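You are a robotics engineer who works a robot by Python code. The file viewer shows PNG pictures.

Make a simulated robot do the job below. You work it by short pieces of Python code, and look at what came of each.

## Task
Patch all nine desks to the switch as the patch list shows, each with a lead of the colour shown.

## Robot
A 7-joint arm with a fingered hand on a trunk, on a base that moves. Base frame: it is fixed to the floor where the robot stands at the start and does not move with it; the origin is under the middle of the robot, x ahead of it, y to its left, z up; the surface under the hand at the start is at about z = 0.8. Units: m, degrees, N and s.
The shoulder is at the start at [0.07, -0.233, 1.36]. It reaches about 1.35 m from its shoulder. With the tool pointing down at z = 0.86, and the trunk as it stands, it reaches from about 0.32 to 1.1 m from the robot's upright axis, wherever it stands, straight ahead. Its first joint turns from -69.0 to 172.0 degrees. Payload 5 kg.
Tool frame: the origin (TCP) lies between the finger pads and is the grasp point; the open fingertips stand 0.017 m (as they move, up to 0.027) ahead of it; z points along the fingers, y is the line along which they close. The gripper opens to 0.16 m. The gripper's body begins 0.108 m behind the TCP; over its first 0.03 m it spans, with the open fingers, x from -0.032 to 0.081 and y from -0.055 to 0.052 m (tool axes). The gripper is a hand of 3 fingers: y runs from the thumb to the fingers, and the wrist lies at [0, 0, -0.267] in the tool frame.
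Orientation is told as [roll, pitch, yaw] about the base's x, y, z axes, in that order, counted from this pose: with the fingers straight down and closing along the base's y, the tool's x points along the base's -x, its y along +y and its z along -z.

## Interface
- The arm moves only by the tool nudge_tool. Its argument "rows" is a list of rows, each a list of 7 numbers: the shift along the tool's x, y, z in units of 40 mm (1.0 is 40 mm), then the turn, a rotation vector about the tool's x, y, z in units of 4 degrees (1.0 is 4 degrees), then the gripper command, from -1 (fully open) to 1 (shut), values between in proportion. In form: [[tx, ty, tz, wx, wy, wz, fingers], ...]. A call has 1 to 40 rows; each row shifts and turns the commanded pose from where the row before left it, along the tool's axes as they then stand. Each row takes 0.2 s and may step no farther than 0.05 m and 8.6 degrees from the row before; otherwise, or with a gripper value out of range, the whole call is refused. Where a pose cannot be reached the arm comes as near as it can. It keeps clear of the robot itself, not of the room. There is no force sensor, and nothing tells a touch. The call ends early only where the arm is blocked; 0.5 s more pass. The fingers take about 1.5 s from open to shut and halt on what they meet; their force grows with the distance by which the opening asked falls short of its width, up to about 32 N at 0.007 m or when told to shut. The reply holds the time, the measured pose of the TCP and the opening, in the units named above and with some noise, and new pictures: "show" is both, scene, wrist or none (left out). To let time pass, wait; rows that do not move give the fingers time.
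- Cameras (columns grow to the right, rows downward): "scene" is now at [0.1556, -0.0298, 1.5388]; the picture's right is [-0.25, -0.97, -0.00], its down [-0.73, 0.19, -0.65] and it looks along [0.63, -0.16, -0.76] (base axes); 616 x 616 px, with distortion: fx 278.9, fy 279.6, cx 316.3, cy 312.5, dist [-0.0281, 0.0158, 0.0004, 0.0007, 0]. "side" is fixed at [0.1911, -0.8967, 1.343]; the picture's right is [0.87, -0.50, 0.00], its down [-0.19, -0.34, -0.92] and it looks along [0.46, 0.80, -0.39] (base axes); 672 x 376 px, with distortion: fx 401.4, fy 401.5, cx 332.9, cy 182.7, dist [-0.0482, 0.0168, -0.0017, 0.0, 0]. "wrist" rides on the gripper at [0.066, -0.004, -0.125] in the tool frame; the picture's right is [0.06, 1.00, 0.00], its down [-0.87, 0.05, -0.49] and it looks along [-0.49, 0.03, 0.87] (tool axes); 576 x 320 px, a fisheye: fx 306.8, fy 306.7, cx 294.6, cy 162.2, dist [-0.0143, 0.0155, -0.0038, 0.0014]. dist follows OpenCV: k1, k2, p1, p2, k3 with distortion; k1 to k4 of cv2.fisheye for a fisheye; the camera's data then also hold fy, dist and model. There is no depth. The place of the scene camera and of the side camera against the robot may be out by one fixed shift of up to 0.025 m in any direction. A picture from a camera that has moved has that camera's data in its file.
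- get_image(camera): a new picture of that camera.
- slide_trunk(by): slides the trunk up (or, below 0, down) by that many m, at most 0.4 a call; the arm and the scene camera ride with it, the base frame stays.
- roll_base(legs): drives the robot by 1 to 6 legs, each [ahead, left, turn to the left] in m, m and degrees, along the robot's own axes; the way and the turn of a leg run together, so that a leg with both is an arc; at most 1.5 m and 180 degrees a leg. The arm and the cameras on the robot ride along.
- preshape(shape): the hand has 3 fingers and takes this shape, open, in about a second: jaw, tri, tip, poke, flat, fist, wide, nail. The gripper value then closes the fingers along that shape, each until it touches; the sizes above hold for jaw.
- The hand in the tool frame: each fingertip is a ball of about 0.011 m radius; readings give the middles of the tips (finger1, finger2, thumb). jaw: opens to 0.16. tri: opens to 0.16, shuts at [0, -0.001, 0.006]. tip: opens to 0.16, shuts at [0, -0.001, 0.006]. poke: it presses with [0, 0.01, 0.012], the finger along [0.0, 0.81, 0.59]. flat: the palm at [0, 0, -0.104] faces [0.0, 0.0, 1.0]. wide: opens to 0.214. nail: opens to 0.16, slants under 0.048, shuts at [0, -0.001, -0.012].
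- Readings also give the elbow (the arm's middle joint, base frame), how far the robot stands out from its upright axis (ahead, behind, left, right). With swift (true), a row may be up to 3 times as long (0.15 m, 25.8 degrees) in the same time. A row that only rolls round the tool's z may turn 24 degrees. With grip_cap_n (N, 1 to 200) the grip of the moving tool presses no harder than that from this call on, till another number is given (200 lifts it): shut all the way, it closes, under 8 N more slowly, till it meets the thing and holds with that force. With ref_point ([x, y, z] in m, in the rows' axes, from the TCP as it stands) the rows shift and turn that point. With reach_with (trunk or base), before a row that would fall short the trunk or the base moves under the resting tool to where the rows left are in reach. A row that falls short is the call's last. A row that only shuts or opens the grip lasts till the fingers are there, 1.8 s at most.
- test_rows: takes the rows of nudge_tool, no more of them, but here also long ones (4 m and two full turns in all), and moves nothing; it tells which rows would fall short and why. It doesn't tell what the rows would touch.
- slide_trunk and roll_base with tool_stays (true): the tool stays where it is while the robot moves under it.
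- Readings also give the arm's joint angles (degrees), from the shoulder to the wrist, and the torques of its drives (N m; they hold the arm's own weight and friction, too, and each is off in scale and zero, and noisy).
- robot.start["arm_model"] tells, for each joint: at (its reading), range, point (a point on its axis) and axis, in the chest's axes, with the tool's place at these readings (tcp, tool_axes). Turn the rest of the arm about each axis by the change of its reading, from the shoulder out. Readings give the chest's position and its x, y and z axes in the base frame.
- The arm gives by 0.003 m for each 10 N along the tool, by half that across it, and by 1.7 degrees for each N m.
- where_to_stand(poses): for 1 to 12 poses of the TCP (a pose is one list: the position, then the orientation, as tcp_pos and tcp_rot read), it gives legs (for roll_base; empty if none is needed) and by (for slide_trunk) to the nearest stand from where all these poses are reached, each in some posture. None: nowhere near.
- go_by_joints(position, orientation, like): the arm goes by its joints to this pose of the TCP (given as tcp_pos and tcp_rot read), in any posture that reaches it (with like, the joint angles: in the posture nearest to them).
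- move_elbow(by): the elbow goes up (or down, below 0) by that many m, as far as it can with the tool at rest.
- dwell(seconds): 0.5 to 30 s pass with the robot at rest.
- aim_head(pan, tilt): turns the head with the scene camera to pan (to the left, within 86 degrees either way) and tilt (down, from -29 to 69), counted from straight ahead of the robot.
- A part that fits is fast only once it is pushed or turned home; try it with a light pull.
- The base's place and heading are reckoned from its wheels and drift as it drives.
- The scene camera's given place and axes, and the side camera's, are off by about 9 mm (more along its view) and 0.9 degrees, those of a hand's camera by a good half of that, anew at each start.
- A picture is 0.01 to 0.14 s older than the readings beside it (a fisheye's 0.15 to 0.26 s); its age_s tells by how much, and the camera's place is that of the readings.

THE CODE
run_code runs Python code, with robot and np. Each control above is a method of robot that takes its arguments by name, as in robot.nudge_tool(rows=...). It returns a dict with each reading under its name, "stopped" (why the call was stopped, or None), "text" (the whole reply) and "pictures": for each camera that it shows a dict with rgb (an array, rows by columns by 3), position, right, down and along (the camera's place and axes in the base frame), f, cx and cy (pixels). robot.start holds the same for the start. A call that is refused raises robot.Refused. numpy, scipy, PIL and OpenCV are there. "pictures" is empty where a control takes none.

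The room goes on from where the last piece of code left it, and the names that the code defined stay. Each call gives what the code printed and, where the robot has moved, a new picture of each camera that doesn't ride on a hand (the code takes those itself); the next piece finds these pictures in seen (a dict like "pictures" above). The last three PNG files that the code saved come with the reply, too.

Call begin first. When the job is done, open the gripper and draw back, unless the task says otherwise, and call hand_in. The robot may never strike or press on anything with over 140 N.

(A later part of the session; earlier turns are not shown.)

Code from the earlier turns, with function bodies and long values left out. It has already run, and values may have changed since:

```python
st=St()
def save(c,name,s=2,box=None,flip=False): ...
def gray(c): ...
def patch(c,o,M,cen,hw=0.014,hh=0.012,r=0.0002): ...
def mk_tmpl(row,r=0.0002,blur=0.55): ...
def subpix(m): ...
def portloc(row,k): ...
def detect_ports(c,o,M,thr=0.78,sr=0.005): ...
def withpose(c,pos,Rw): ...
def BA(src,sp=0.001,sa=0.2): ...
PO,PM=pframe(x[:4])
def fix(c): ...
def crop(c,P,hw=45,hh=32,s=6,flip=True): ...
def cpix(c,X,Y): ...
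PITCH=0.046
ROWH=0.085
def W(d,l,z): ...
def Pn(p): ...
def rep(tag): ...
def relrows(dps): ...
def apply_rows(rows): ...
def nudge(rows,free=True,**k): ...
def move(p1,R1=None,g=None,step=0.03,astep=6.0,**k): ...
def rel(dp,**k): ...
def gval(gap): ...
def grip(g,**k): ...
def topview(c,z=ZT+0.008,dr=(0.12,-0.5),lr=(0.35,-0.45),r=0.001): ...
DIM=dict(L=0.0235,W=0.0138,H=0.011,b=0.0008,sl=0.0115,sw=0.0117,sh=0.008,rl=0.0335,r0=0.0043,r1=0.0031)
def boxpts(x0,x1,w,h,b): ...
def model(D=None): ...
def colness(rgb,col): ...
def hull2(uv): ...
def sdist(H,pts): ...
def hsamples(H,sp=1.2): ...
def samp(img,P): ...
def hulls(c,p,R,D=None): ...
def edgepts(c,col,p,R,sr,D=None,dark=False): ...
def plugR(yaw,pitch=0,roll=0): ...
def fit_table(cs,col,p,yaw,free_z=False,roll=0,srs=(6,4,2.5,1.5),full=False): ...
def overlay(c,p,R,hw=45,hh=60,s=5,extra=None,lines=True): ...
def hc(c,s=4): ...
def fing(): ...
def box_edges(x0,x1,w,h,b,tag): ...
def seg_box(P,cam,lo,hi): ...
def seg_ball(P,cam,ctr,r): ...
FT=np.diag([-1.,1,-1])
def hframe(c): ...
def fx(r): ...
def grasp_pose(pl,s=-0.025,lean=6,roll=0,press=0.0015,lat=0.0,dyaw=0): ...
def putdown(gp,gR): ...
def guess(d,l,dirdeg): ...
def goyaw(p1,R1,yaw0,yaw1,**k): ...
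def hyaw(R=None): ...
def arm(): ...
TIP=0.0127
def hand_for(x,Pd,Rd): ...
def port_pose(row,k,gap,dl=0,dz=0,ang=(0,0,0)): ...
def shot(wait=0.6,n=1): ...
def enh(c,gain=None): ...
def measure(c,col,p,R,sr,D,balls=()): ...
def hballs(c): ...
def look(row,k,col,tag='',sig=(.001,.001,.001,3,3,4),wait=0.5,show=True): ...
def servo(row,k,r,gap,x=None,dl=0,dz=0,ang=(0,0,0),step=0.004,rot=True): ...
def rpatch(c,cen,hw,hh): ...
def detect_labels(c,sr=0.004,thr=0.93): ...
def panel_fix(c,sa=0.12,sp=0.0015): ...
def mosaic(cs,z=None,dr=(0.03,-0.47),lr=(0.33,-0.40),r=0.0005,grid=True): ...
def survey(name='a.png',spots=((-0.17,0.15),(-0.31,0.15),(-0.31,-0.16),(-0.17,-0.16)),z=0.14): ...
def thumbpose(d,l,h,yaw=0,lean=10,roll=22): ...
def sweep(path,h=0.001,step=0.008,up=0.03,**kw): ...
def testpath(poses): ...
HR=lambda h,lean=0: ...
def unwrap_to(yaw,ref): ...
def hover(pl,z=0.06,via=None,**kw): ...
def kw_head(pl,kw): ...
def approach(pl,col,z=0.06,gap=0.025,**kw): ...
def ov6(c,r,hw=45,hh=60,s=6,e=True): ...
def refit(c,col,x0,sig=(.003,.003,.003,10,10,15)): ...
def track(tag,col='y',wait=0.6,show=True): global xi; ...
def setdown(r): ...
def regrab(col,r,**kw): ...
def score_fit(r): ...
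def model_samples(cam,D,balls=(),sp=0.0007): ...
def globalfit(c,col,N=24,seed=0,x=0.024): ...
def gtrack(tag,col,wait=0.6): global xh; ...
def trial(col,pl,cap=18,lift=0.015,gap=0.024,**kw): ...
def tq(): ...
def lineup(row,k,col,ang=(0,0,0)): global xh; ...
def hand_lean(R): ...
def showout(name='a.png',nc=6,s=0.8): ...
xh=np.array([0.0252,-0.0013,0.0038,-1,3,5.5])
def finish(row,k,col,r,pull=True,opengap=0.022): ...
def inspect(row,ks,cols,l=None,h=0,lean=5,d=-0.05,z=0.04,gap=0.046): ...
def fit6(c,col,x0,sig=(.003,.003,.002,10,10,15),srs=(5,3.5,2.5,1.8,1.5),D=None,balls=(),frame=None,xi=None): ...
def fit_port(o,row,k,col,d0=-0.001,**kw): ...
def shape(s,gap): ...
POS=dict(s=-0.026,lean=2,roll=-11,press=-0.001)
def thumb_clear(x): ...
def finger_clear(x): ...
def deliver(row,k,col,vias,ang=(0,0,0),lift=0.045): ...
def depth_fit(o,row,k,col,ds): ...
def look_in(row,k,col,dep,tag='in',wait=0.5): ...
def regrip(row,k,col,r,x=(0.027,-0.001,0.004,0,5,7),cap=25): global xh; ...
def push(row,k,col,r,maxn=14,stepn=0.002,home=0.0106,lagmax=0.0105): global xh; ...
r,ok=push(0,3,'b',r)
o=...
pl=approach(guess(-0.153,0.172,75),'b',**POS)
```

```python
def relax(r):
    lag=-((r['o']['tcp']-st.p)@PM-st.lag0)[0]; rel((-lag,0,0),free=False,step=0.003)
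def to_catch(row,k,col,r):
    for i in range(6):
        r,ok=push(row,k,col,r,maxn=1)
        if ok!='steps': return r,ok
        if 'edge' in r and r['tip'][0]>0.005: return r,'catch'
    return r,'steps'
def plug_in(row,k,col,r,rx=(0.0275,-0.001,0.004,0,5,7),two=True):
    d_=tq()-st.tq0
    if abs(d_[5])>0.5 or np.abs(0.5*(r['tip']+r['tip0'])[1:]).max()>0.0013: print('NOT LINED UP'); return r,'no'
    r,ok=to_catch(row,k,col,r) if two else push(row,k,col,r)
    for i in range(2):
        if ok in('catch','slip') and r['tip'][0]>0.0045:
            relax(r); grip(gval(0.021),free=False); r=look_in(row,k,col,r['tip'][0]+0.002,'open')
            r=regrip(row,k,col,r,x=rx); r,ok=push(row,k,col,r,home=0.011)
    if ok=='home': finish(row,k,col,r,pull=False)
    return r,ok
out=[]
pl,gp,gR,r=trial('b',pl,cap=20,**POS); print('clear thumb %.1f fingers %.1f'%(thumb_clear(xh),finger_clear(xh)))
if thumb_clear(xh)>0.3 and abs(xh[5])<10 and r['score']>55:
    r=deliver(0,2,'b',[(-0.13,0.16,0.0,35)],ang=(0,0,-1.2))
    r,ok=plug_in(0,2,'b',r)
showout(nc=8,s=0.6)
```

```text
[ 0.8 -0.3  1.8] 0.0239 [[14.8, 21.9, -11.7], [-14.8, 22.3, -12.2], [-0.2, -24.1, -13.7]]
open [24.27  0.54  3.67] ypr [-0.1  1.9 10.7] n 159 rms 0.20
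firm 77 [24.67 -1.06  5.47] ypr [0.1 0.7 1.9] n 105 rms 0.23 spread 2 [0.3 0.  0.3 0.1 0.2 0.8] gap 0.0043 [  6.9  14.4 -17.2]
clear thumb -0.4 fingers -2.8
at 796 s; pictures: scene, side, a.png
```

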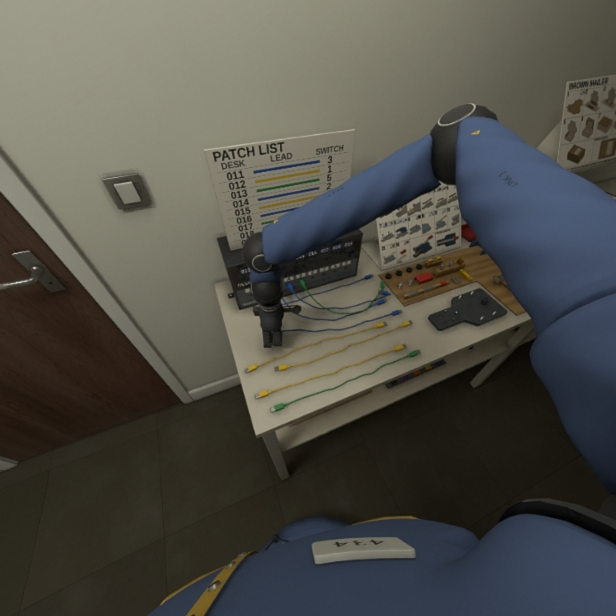

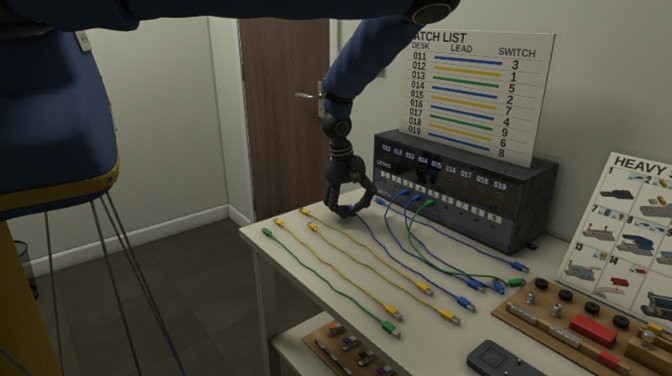

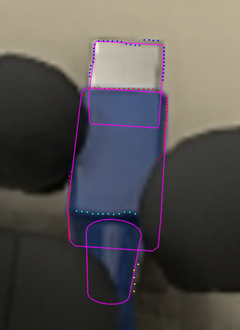

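```python
out=[]
POS=dict(s=-0.027,lean=2,roll=-12.5,press=-0.0015)
pl,gp,gR,r=regrab('b',r,cap=20,**POS); print('clear thumb %.1f fingers %.1f'%(thumb_clear(xh),finger_clear(xh)))
if thumb_clear(xh)>0.3 and abs(xh[5])<10 and r['score']>55:
    r=deliver(0,2,'b',[(-0.13,0.16,0.0,35)],ang=(0,0,-1.2))
    r,ok=plug_in(0,2,'b',r)
showout(nc=8,s=0.6)
```

```text
lies [-0.1463  0.1764 -0.054 ] 68.5 109
[-0.3  1.2  3. ] 0.0236 [[14.7, 22.4, -12.2], [-14.5, 21.9, -12.0], [0.5, -23.2, -12.0]]
open [26.56 -0.2   2.94] ypr [-0.5  1.6 11.8] n 157 rms 0.21
firm 71 [27.91  0.64 -4.2 ] ypr [2.2 8.2 7.3] n 93 rms 0.24 spread 9 [0.9 0.1 1.2 0.4 0.6 1.7] gap 0.0013 [  6.3  14.  -16.8]
clear thumb 8.7 fingers 1.3
carried 69 [25.89  0.14 -2.76] ypr [ 3.1 11.2  8.6] n 82 rms 0.19 spread 13 [0.8 0.1 1.1 0.1 0.5 0.8] gap 0.0008 [  5.   14.  -16.8]
   clear thumb 6.5 fingers -2.8
far tip [-23.51   0.69   2.64] (ref [-23.81   0.65   2.92] ) ang [-0.2 -0.1 -2.7] | hand [26.12  0.26 -3.09] ypr [ 3.  11.1  7.2] n 92 rms 0.24 | lag [-1.9  0.4  0.9] nd 27 gap 0.0007
9 tip [-8.57  0.45  0.26] (ref [-8.64  0.43  0.27] ) ang [ 0.5 -0.4 -1.2] | hand [26.09  0.14 -3.01] ypr [ 3.5 10.9  7.9] n 86 rms 0.23 | lag [-1.5  0.8  1. ] nd 27 gap 0.0007
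4 tip [-3.82  0.27 -0.16] (ref [-3.97  0.2  -0.01] ) ang [ 0.3  0.2 -1.2] | hand [26.18  0.21 -3.15] ypr [ 3.6 11.   7.6] n 83 rms 0.25 | lag [-1.5  0.9  1.1] nd 25 gap 0.0007
1 tip [-1.51 -0.32 -0.8 ] (ref [-1.77 -0.36 -0.55] ) ang [ 0.1  0.2 -2.3] | hand [26.31  0.28 -3.3 ] ypr [ 3.3 11.2  6.5] n 82 rms 0.19 | lag [-2.3  0.6  0.5] nd 24 gap 0.0007
    dtq [-0.61  0.89  0.12 -0.26 -0.05  0.01  0.  ]
enter tip [ 0.83 -0.49  0.38] (ref [0.73 0.13 0.09] ) ang [-0.6 -0.8 -2.7] | hand [26.23 -0.28 -3.03] ypr [ 2.5 10.3  6. ] n 90 rms 0.22 | lag [-1.8  0.9  0.7] nd 21 gap 0.0001
      lean 11.0 extra lag 0.3 dtq [-0.16  0.16 -0.15 -0.02]
enter tip [2.14 0.08 0.28] (ref [ 2.16  0.05 -0.12] ) ang [ 0.6 -0.8 -0.4] | hand [26.12  0.08 -2.84] ypr [ 3.7 10.1  8.5] n 80 rms 0.22 | lag [-2.3  0.8  0.5] nd 21 gap 0.0
      lean 11.0 extra lag 0.8 dtq [-1.01  0.37 -0.6   0.05]
in depth 3.9 (by hand 3.5) ang [ 1.4 -1.5  0.1] | hand [26.5  0.2 -3.1  4.3  9.3  9.1] n 50 edge 1.0 | lag [-3.   0.8  0.6] gap 0.0
      lean 11.0 extra lag 1.5 dtq [-1.28  0.52 -0.69 -0.02]
in depth 5.7 (by hand 5.7) ang [ 0.1 -1.8  0.1] | hand [26.3  0.1 -3.2  3.1  9.2  8.9] n 51 edge 1.0 | lag [-3.   0.9  0.6] gap 0.0
      lean 11.0 extra lag 1.5 dtq [-2.09  1.22 -1.22  0.05]
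open depth 6.1 (by hand 5.6) ang [ 0.6 -1.1 -0.3] | hand [26.7  0.5 -3.9  3.6  9.8  8.5] n 122 edge 1.0 | lag [-1.6  0.4  1.4] gap 0.0206
placed depth 6.1 (by hand 6.1) ang [0.  0.9 0.7] | hand [27.5 -2.1  4.1  0.1  6.   7.9] n 121 edge 0.9 | lag [-1.7  1.1  1.1] gap 0.0206
placed depth 6.0 (by hand 6.1) ang [ 0.4 -1.5  1. ] | hand [27.4 -0.6  4.4  0.2  3.5  8.3] n 123 edge 1.0 | lag [-1.7  0.8  0.9] gap 0.0206
gripped depth 6.4 (by hand 5.8) ang [ 0.1 -0.7 -1.4] | hand [28.1  0.3  4.1  0.   4.3  5.7] n 64 edge 0.9 | lag [-1.9  0.   1.2] gap 0.0045
in depth 6.5 (by hand 6.5) ang [-0.2 -0.4 -1.1] | hand [28.1  0.2  3.8 -0.3  4.7  6. ] n 67 edge 1.0 | lag [-3.9  0.2  1.4] gap 0.004
      lean 5.1 extra lag 2.2 dtq [-1.73  0.88 -0.98  0.02]
in depth 6.7 (by hand 7.0) ang [-0.  -0.8 -1.2] | hand [27.8  0.2  4.1 -0.2  4.4  5.9] n 67 edge 0.9 | lag [-5.3  0.3  1.1] gap 0.0041
      lean 5.2 extra lag 3.7 dtq [-3.34  2.22 -2.05  0.05]
in depth 6.9 (by hand 7.3) ang [-0.  -1.2 -1.7] | hand [27.5  0.1  4.2 -0.2  4.   5.3] n 69 edge 0.9 | lag [-6.8  0.4  1. ] gap 0.0041
      lean 5.2 extra lag 5.2 dtq [-4.45  3.28 -2.69  0.04]
in depth 8.2 (by hand 8.5) ang [-0.1 -0.9 -1.3] | hand [27.4  0.1  3.9 -0.3  4.3  5.8] n 68 edge 0.9 | lag [-7.4  0.4  1.3] gap 0.0041
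      lean 5.2 extra lag 5.8 dtq [-6.62  4.09 -3.54  0.02]
in depth 9.6 (by hand 9.9) ang [-0.3 -1.1 -1.7] | hand [27.3  0.1  4.2 -0.5  4.1  5.3] n 66 edge 0.9 | lag [-7.9  0.3  1. ] gap 0.0042
      lean 5.2 extra lag 6.2 dtq [-6.21  4.02 -3.39 -0.01]
in depth 12.9 (by hand 12.7) ang [ 0.  -1.3 -2. ] | hand [27.5  0.2  4.  -0.2  3.9  5.2] n 69 edge 0.8 | lag [-6.9  0.1  1.3] gap 0.0041
      lean 5.2 extra lag 5.3 dtq [-6.    3.37 -2.99  0.  ]
in depth 12.9 (by hand 13.0) ang [ 0.  -1.4 -1.8] | hand [27.3  0.2  4.2 -0.2  3.8  5.4] n 69 edge 0.8 | lag [-8.7  0.2  1.1] gap 0.0041
      lean 5.2 extra lag 7.0 dtq [-7.13  5.11 -4.01 -0.04]
HOME
open depth 12.5 (by hand 12.5) ang [ 0.5 -0.6 -1.3] | hand [27.3  0.6  4.3  0.4  4.4  6.1] n 122 edge 0.8 | lag [-2.1 -0.1  1.1] gap 0.0228
at 846 s; pictures: scene, side, a.png
```

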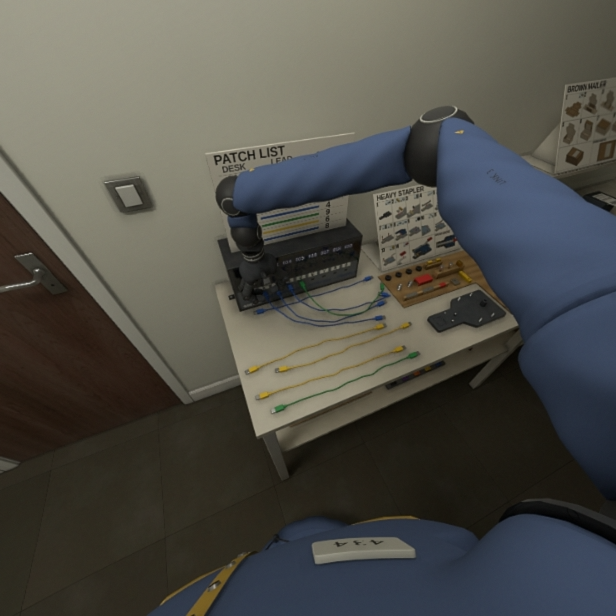

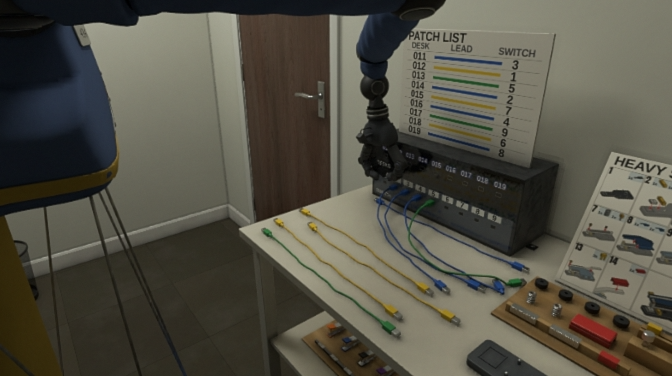

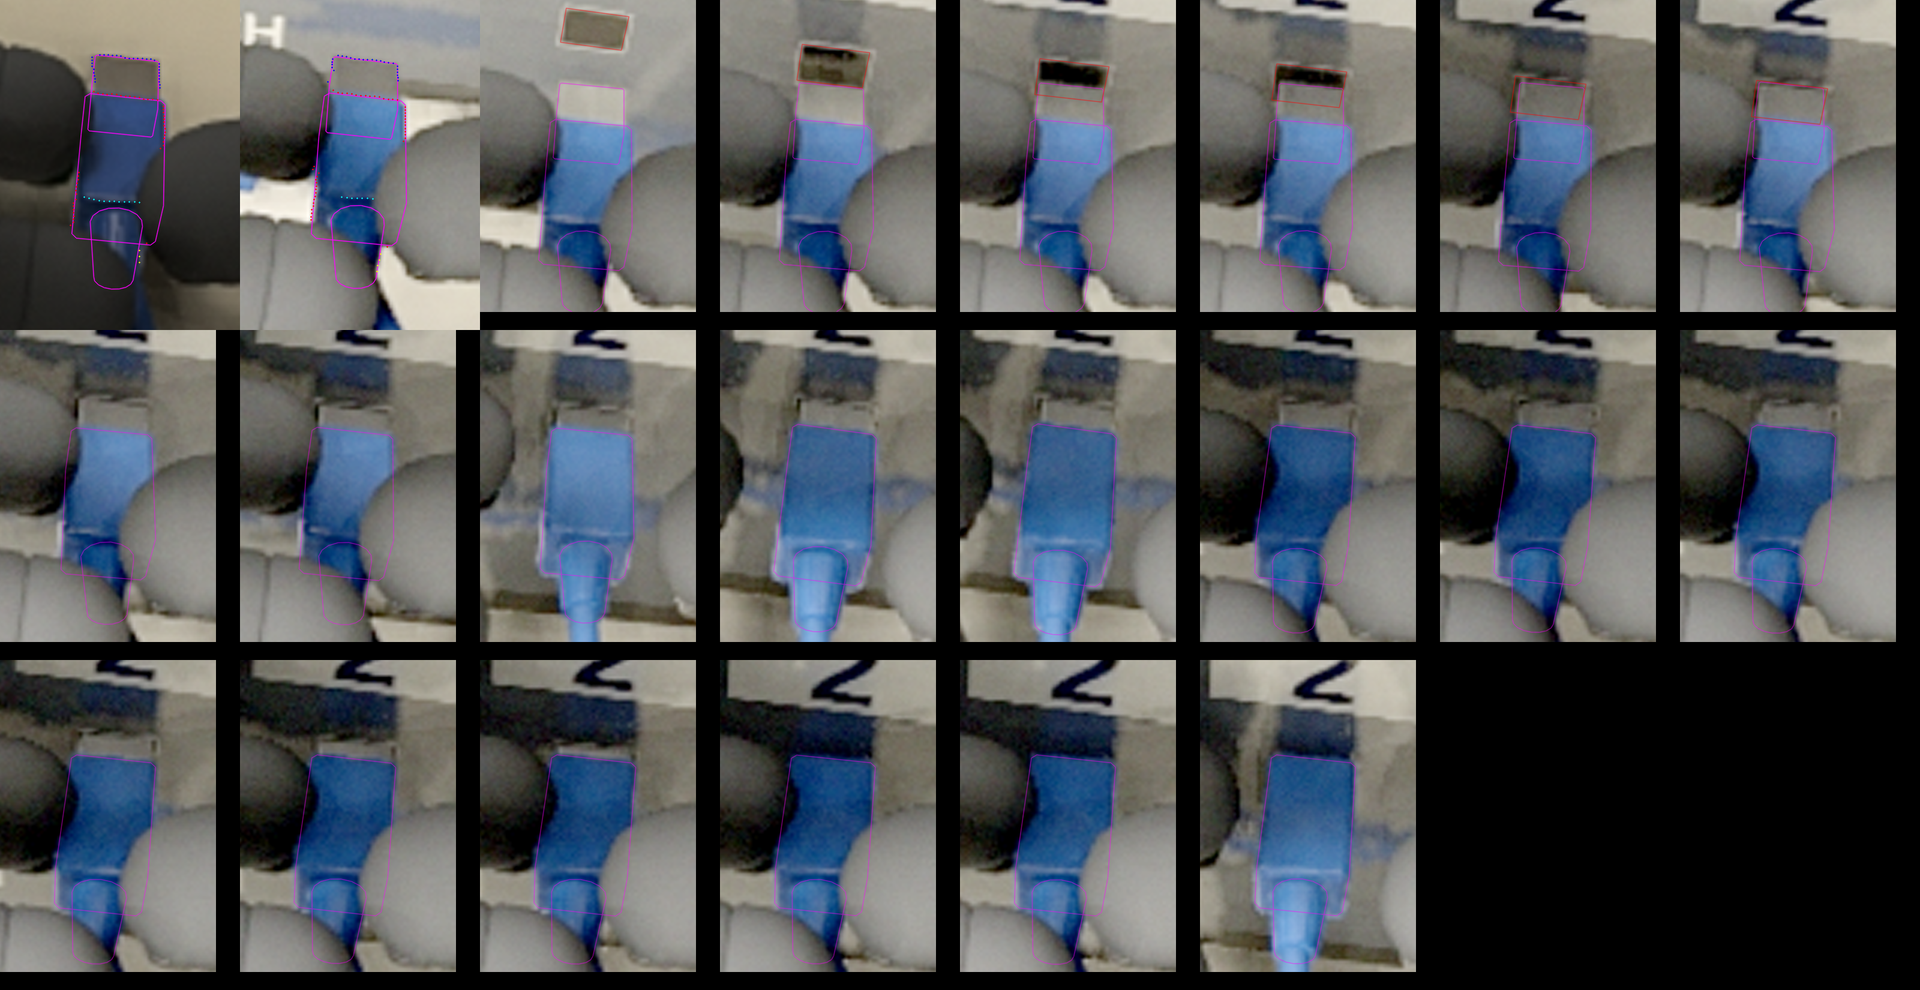

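```python
import inspect as _insp
names=[k for k,v in globals().items() if callable(v) and getattr(v,'__module__',None) in ('__main__',None,globals().get('__name__'))]
print(names)
print(Pn(st.p),st.head,st.g)
```

```text
['up', 'rpy2R', 'R2rpy', 'camR', 'Kmat', 'unproj_local', 'rays', 'proj_local', 'proj', 'onplane', 'tri', 'A', 'B', 'C', 'pose', 'mkrows', 'nudge', 'brief', 'wimg', 'save', 'move', 'shot', 'mont', 'F2', 'F1', 'pframe', 'rectify', 'gray', 'patch', 'mk_tmpl', 'subpix', 'portloc', 'detect_ports', 'withpose', 'BA', 'fix', '_shot', 'crop', 'cpix', 'f', 'W', 'Pn', 'panel_fix', 'rel', 'rep', 'relrows', 'apply_rows', 'gval', 'grip', 'topview', 'boxpts', 'model', 'colness', 'hull2', 'sdist', 'hsamples', 'samp', 'hulls', 'edgepts', 'plugR', 'fit_table', 'overlay', 'grasp_pose', 'hc', 'fing', 'box_edges', 'seg_box', 'seg_ball', 'model_samples', 'measure', 'fit6', 'hframe', 'hballs', 'ov6', 'fx', 'track', 'putdown', 'trial', 'setdown', 'Pof', 'guess', 'goyaw', 'hyaw', 'arm', 'hand_for', 'port_pose', 'enh', 'look', 'servo', '_pf0', 'rpatch', 'detect_labels', 'fit_port', 'mosaic', 'survey', 'thumbpose', 'sweep', 'testpath', 'HR', 'unwrap_to', 'hover', 'kw_head', 'approach', 'refit', 'regrab', 'score_fit', 'globalfit', 'inspect', 'gtrack', 'tq', 'lineup', 'hand_lean', 'push', 'showout', '_look', 'look_in', 'finish', 'shape', 'thumb_clear', 'finger_clear', 'deliver', 'depth_fit', 'regrip', 'relax', 'to_catch', 'plug_in']
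[-0.0486  0.1366  0.0345] 0 0.7250000000000001
at 846 s; pictures: none, as the robot has not moved
```

```python
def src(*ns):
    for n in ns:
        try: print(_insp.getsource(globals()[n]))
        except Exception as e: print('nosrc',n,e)
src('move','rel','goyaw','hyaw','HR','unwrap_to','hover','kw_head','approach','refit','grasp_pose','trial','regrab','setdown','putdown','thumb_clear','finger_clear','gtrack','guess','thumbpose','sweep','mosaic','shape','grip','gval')
```

```text
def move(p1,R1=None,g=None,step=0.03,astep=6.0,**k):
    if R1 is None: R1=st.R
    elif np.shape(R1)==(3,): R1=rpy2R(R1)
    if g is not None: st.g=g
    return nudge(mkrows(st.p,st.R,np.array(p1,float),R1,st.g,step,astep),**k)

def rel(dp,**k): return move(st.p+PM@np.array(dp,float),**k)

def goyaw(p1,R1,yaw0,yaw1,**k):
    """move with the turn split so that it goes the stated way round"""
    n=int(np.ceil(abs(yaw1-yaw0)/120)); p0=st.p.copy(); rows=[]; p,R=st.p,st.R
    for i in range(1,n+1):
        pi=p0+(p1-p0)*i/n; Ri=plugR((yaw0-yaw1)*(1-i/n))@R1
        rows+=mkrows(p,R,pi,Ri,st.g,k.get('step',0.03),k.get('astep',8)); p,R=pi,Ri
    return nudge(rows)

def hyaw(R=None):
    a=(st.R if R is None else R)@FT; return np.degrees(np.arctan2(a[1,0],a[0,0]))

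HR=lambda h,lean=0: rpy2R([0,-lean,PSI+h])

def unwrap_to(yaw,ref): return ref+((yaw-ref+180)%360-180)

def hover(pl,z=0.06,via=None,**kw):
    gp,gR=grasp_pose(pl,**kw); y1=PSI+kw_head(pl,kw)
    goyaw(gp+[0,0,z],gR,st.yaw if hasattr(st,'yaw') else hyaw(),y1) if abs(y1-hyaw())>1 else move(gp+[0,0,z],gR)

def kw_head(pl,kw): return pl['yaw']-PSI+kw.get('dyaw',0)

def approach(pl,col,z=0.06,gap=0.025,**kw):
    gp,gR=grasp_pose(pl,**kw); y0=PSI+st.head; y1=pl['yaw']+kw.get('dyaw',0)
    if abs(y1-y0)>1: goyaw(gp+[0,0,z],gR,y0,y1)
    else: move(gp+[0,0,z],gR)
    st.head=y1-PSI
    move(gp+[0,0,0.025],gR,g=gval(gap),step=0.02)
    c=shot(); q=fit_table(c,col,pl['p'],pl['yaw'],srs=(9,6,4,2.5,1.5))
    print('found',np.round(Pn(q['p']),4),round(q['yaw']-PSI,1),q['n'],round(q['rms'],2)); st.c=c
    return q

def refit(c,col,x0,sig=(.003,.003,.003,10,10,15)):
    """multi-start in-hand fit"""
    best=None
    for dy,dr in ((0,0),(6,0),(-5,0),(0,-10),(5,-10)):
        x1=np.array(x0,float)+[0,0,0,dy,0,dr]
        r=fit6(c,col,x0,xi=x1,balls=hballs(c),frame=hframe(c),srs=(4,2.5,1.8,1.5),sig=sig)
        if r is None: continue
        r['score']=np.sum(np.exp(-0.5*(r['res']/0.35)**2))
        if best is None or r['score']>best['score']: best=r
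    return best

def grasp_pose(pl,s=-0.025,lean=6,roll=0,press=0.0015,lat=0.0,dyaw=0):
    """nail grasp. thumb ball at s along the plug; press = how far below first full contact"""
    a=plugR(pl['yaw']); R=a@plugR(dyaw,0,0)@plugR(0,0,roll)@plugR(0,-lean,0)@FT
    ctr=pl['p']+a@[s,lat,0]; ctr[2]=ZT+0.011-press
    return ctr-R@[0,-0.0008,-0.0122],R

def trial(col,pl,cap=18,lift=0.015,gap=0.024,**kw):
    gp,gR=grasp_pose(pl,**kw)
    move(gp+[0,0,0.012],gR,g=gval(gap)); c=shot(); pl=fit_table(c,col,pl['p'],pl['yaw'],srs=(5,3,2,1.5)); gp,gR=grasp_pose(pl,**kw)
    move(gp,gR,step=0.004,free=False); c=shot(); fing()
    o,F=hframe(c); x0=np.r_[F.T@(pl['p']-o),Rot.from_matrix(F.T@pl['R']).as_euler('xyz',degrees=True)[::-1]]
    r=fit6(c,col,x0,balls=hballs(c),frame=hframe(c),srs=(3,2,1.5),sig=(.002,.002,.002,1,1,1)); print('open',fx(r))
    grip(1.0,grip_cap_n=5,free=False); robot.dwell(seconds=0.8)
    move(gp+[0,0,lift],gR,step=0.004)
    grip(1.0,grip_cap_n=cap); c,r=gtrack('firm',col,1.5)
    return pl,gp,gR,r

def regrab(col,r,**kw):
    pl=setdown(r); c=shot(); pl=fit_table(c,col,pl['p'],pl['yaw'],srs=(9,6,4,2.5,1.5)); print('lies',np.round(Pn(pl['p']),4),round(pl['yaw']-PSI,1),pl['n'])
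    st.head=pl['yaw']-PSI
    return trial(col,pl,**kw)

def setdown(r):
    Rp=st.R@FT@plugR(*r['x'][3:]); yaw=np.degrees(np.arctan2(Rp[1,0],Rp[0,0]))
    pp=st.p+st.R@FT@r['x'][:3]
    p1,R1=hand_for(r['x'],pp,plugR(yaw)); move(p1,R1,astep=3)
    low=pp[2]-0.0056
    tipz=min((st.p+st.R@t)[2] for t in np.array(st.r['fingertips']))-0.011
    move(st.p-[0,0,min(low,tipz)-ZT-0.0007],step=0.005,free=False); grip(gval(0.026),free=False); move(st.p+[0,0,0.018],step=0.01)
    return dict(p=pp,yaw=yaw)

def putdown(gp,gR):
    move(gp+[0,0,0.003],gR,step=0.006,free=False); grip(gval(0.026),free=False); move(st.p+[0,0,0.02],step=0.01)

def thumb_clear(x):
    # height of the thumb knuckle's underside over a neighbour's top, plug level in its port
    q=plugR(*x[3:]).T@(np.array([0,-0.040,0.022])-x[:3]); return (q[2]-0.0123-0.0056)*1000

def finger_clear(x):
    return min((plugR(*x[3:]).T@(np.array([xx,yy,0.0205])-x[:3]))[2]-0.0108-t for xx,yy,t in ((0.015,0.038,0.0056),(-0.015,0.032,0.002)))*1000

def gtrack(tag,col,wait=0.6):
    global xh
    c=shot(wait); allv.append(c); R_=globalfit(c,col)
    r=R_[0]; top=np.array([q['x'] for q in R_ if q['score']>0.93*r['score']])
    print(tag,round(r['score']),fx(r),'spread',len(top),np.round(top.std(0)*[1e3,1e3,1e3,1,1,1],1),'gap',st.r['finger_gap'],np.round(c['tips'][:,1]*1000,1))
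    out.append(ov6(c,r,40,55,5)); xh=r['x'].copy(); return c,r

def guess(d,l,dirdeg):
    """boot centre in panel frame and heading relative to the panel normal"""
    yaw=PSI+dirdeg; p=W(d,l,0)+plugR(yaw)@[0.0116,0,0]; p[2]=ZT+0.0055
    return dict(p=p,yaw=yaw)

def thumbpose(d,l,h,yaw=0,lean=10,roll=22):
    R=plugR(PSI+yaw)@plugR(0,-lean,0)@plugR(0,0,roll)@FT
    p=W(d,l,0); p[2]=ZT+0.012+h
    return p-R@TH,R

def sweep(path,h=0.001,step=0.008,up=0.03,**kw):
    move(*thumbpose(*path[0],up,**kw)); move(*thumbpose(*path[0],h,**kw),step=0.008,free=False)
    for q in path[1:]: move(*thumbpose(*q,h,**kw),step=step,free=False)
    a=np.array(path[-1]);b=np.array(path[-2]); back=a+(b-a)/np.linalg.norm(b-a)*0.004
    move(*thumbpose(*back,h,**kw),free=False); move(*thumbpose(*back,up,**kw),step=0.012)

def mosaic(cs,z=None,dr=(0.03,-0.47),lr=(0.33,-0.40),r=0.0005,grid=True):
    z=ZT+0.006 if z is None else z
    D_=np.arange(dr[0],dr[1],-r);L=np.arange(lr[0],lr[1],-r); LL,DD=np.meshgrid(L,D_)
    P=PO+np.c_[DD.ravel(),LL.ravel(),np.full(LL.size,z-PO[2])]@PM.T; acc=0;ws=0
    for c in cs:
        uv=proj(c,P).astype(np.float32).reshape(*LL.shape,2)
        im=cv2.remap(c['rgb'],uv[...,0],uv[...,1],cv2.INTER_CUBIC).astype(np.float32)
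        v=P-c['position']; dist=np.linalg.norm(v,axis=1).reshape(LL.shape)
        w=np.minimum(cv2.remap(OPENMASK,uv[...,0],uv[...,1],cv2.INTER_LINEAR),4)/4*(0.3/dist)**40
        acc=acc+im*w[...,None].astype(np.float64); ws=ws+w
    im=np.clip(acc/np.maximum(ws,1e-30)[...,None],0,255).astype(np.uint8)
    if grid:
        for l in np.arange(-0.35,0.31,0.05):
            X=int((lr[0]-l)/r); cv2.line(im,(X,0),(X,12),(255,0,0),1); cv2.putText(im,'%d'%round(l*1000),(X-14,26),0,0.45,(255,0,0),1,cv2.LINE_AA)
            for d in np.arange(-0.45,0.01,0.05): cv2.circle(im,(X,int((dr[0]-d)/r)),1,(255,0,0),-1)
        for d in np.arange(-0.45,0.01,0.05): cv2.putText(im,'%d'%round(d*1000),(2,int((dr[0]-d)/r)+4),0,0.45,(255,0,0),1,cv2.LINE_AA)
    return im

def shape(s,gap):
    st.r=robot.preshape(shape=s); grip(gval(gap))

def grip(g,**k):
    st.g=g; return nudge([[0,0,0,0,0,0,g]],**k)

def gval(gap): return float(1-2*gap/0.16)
at 846 s; pictures: none, as the robot has not moved
```

```python
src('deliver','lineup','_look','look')
print(DIM,TIP,PITCH,ROWH)
survey(); st.head=0
```

```text
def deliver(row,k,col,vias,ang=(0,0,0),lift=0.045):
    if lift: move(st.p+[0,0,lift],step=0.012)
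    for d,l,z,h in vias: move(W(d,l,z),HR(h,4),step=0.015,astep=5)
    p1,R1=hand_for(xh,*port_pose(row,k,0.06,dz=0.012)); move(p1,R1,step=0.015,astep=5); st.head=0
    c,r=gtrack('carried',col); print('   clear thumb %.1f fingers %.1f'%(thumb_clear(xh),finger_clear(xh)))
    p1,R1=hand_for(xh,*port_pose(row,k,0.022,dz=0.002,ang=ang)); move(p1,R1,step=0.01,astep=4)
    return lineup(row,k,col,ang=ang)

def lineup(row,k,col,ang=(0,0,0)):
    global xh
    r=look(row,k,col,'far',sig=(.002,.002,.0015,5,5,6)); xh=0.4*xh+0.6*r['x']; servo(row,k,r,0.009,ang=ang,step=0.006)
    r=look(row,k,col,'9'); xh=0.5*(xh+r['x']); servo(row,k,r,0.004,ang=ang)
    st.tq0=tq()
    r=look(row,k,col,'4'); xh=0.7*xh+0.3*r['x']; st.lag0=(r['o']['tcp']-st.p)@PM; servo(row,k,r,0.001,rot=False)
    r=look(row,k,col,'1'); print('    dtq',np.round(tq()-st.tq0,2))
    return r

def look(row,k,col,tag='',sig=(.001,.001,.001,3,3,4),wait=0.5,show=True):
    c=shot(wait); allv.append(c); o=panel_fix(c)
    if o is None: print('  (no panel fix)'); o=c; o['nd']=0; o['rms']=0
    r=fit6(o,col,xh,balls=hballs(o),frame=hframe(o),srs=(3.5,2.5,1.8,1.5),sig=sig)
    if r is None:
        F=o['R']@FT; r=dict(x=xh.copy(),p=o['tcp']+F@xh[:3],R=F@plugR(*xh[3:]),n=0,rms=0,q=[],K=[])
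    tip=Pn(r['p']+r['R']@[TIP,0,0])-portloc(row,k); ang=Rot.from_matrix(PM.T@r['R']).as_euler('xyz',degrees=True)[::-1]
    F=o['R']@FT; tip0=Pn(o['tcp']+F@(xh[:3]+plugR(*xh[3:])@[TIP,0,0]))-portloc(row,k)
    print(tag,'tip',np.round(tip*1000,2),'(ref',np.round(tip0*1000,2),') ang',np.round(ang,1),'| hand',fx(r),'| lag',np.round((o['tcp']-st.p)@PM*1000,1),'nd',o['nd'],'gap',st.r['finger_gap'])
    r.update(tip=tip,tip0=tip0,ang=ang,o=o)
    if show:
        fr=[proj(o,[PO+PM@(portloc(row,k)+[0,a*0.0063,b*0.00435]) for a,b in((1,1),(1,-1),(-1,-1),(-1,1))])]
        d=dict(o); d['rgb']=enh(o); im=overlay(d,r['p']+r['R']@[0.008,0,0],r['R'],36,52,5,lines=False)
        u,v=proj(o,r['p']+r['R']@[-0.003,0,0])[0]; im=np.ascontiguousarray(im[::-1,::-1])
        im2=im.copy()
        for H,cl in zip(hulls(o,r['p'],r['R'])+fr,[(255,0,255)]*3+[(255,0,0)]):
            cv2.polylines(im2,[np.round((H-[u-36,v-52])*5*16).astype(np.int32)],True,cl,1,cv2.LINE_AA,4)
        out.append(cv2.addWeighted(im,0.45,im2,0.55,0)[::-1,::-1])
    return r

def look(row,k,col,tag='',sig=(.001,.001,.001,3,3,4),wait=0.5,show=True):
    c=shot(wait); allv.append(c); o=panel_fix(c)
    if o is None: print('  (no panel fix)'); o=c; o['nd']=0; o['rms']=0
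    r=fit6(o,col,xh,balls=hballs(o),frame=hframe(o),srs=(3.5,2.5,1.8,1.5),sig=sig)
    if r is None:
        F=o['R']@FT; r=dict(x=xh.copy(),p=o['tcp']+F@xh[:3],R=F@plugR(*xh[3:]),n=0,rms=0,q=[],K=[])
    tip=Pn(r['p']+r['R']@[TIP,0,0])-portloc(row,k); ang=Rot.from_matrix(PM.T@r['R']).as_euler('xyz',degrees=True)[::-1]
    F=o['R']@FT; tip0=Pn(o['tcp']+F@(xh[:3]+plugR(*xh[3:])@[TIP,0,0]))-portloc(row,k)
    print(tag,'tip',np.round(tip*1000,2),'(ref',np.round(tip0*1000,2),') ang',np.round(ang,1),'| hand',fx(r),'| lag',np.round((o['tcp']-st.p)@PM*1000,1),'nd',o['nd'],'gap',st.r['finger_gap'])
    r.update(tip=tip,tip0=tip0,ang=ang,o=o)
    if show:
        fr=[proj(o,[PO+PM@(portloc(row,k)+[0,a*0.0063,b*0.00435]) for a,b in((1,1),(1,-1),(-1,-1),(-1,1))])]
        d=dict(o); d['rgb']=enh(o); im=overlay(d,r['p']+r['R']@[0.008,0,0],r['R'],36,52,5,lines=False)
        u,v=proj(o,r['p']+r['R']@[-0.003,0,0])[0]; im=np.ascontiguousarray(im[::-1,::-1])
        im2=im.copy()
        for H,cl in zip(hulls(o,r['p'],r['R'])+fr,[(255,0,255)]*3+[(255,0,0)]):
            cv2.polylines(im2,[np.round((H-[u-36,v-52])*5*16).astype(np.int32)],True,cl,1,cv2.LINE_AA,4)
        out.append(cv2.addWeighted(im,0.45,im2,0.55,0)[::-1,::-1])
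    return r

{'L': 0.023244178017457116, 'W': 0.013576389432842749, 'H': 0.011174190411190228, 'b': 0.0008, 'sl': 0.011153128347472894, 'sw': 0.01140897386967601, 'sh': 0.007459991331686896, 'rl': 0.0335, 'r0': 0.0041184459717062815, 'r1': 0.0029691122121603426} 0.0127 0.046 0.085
at 859 s; pictures: scene, side, a.png
```

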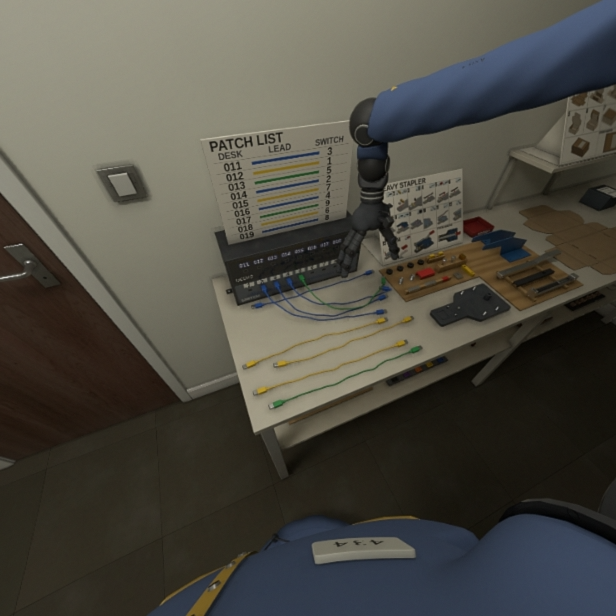

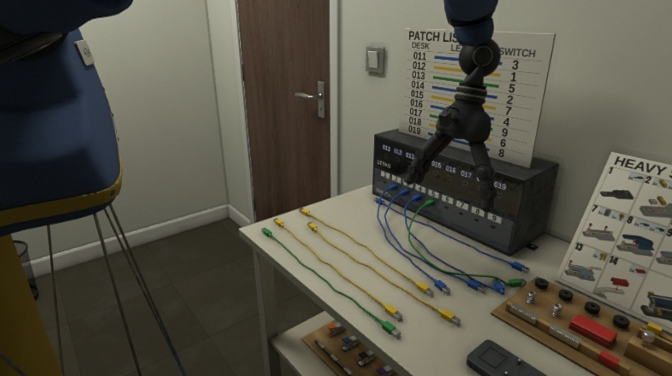

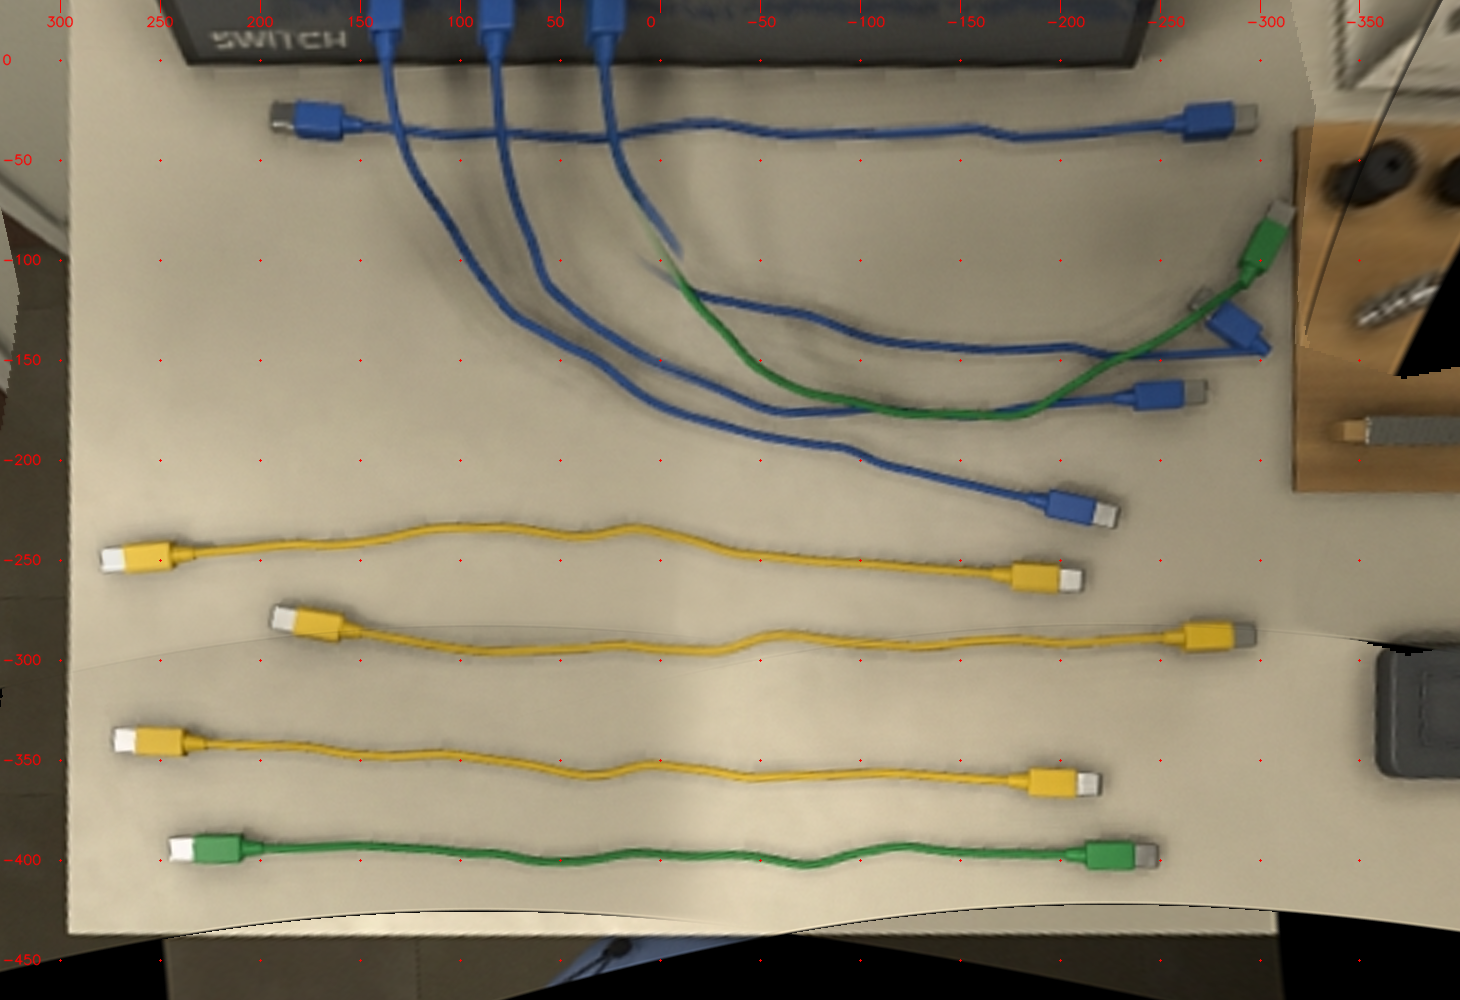

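```python
out.clear()
move(W(-0.25,0.10,0.12),HR(0,0),step=0.04)
grip(gval(0.025))
pl=approach(guess(-0.248,0.256,93),'y',**POS)
out.append(overlay(st.c,pl['p'],pl['R'],40,55,5) if False else st.c['rgb'][::-1,::-1].copy())
pl,gp,gR,r=trial('y',pl,cap=20,**POS)
print(thumb_clear(xh),finger_clear(xh))
showout(nc=3,s=1)
```

```text
found [-0.2495  0.2692 -0.054 ] 94.1 110 0.14
[-0.6  0.1  2.4] 0.0239 [[14.7, 21.9, -12.0], [-15.0, 21.9, -12.7], [-0.2, -23.3, -13.7]]
open [27.77  1.33  2.2 ] ypr [-0.1  2.5 11.7] n 158 rms 0.20
firm 66 [29.43 -1.02 -0.38] ypr [-4.9  5.6  3.3] n 89 rms 0.22 spread 3 [0.4 0.  0.5 0.2 0.2 0.3] gap 0.0022 [  6.8  14.2 -13. ]
4.160430878478469 0.4899566075315604
at 877 s; pictures: scene, side, a.png
```

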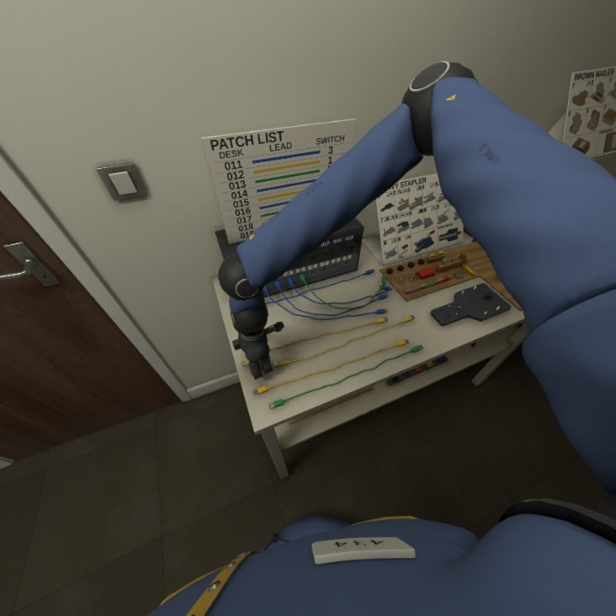

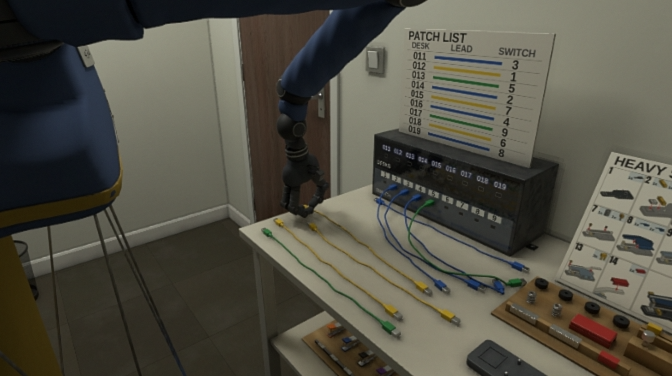

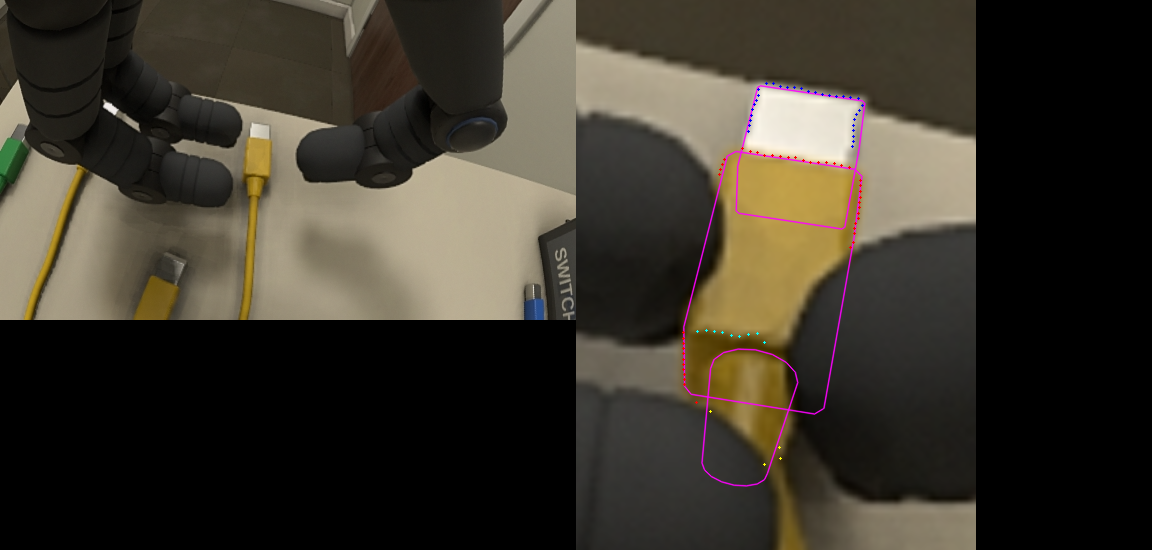

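```python
out.clear()
r=deliver(0,1,'y',vias=[(-0.21,0.22,0.02,55),(-0.14,0.19,0.025,15)])
showout(nc=5,s=0.8)
```

```text
carried 63 [28.66 -0.28  0.43] ypr [-2.5  1.3  8.3] n 80 rms 0.15 spread 8 [0.9 0.1 1.2 0.1 0.5 1. ] gap 0.0022 [  6.8  14.2 -13. ]
   clear thumb 8.7 fingers -2.3
far tip [-23.73   0.05   2.57] (ref [-22.82   0.11   3.3 ] ) ang [-0.   4.2 -1.9] | hand [27.78 -0.29  0.66] ypr [-2.1  5.5  6.6] n 84 rms 0.26 | lag [-1.5 -0.1  1.5] nd 10 gap 0.0022
9 tip [-8.02  0.72  0.48] (ref [-8.24  0.78 -0.84] ) ang [-0.  -4.4 -0.6] | hand [28.41 -0.38  0.9 ] ypr [-2.9 -0.5  6.6] n 77 rms 0.20 | lag [-0.7  0.6  0.6] nd 17 gap 0.0022
4 tip [-4.67 -0.76 -1.08] (ref [-4.69 -0.29 -0.18] ) ang [-0.9  2.1 -1.4] | hand [28.27 -0.57  0.3 ] ypr [-3.1  4.   5.6] n 82 rms 0.21 | lag [-1.4  0.4  0.4] nd 17 gap 0.0022
1 tip [-1.82 -1.14  0.16] (ref [-1.6  -0.87  0.96] ) ang [-0.8  3.3 -1.8] | hand [28.06 -0.51  0.38] ypr [-3.   5.1  5.1] n 79 rms 0.22 | lag [-2.  -0.5  1.4] nd 15 gap 0.0022
    dtq [-0.45 -0.17  0.    0.1   0.05  0.06 -0.02]
at 890 s; pictures: scene, side, a.png
```

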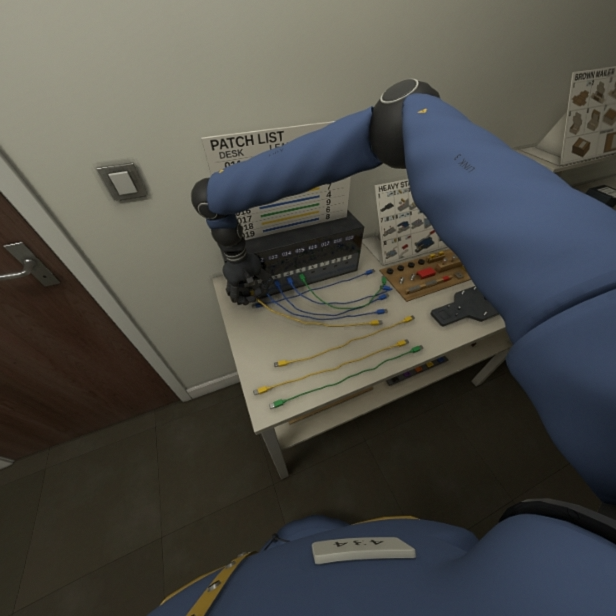

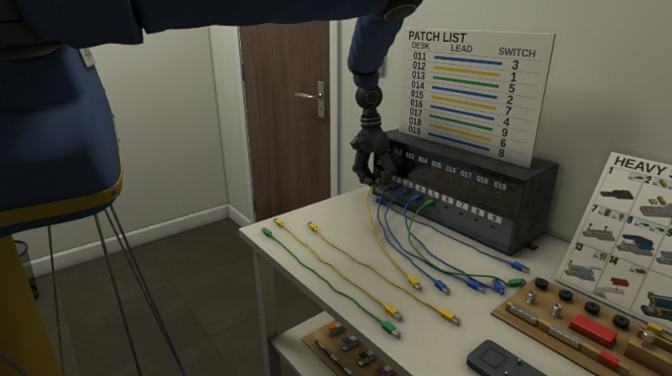

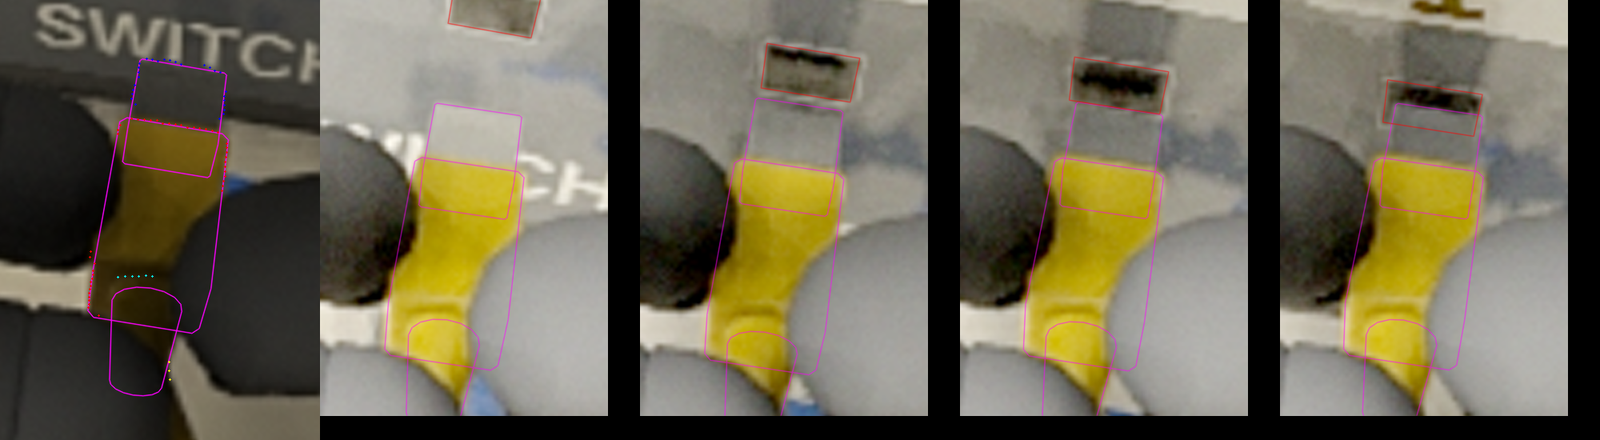

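```python
out.clear()
xh=np.array([0.02815,-0.0005,0.0005,-2.9,4.3,5.9])
r=look(0,1,'y','a'); servo(0,1,r,0.0015)
r=look(0,1,'y','b'); r=look(0,1,'y','c')
showout(nc=5,s=1)
```

```text
a tip [-1.92 -1.19 -0.01] (ref [-1.72 -1.05  0.35] ) ang [-0.9  3.9 -1.8] | hand [27.96 -0.57  0.45] ypr [-3.   5.7  5.2] n 81 rms 0.22 | lag [-2.  -0.5  1.3] nd 15 gap 0.0022
b tip [-0.65 -0.23 -1.12] (ref [-0.68  0.1  -0.19] ) ang [-1.   2.7 -0.1] | hand [28.17 -0.62  0.17] ypr [-3.5  7.2  5.6] n 78 rms 0.24 | lag [-1.2 -0.3  1. ] nd 14 gap 0.0022
c tip [-0.59 -0.31 -1.1 ] (ref [-0.64  0.12 -0.17] ) ang [-1.   2.5 -0.8] | hand [28.18 -0.7   0.13] ypr [-3.5  7.   5. ] n 83 rms 0.22 | lag [-1.1 -0.3  1. ] nd 14 gap 0.0022
at 893 s; pictures: scene, side, a.png
```

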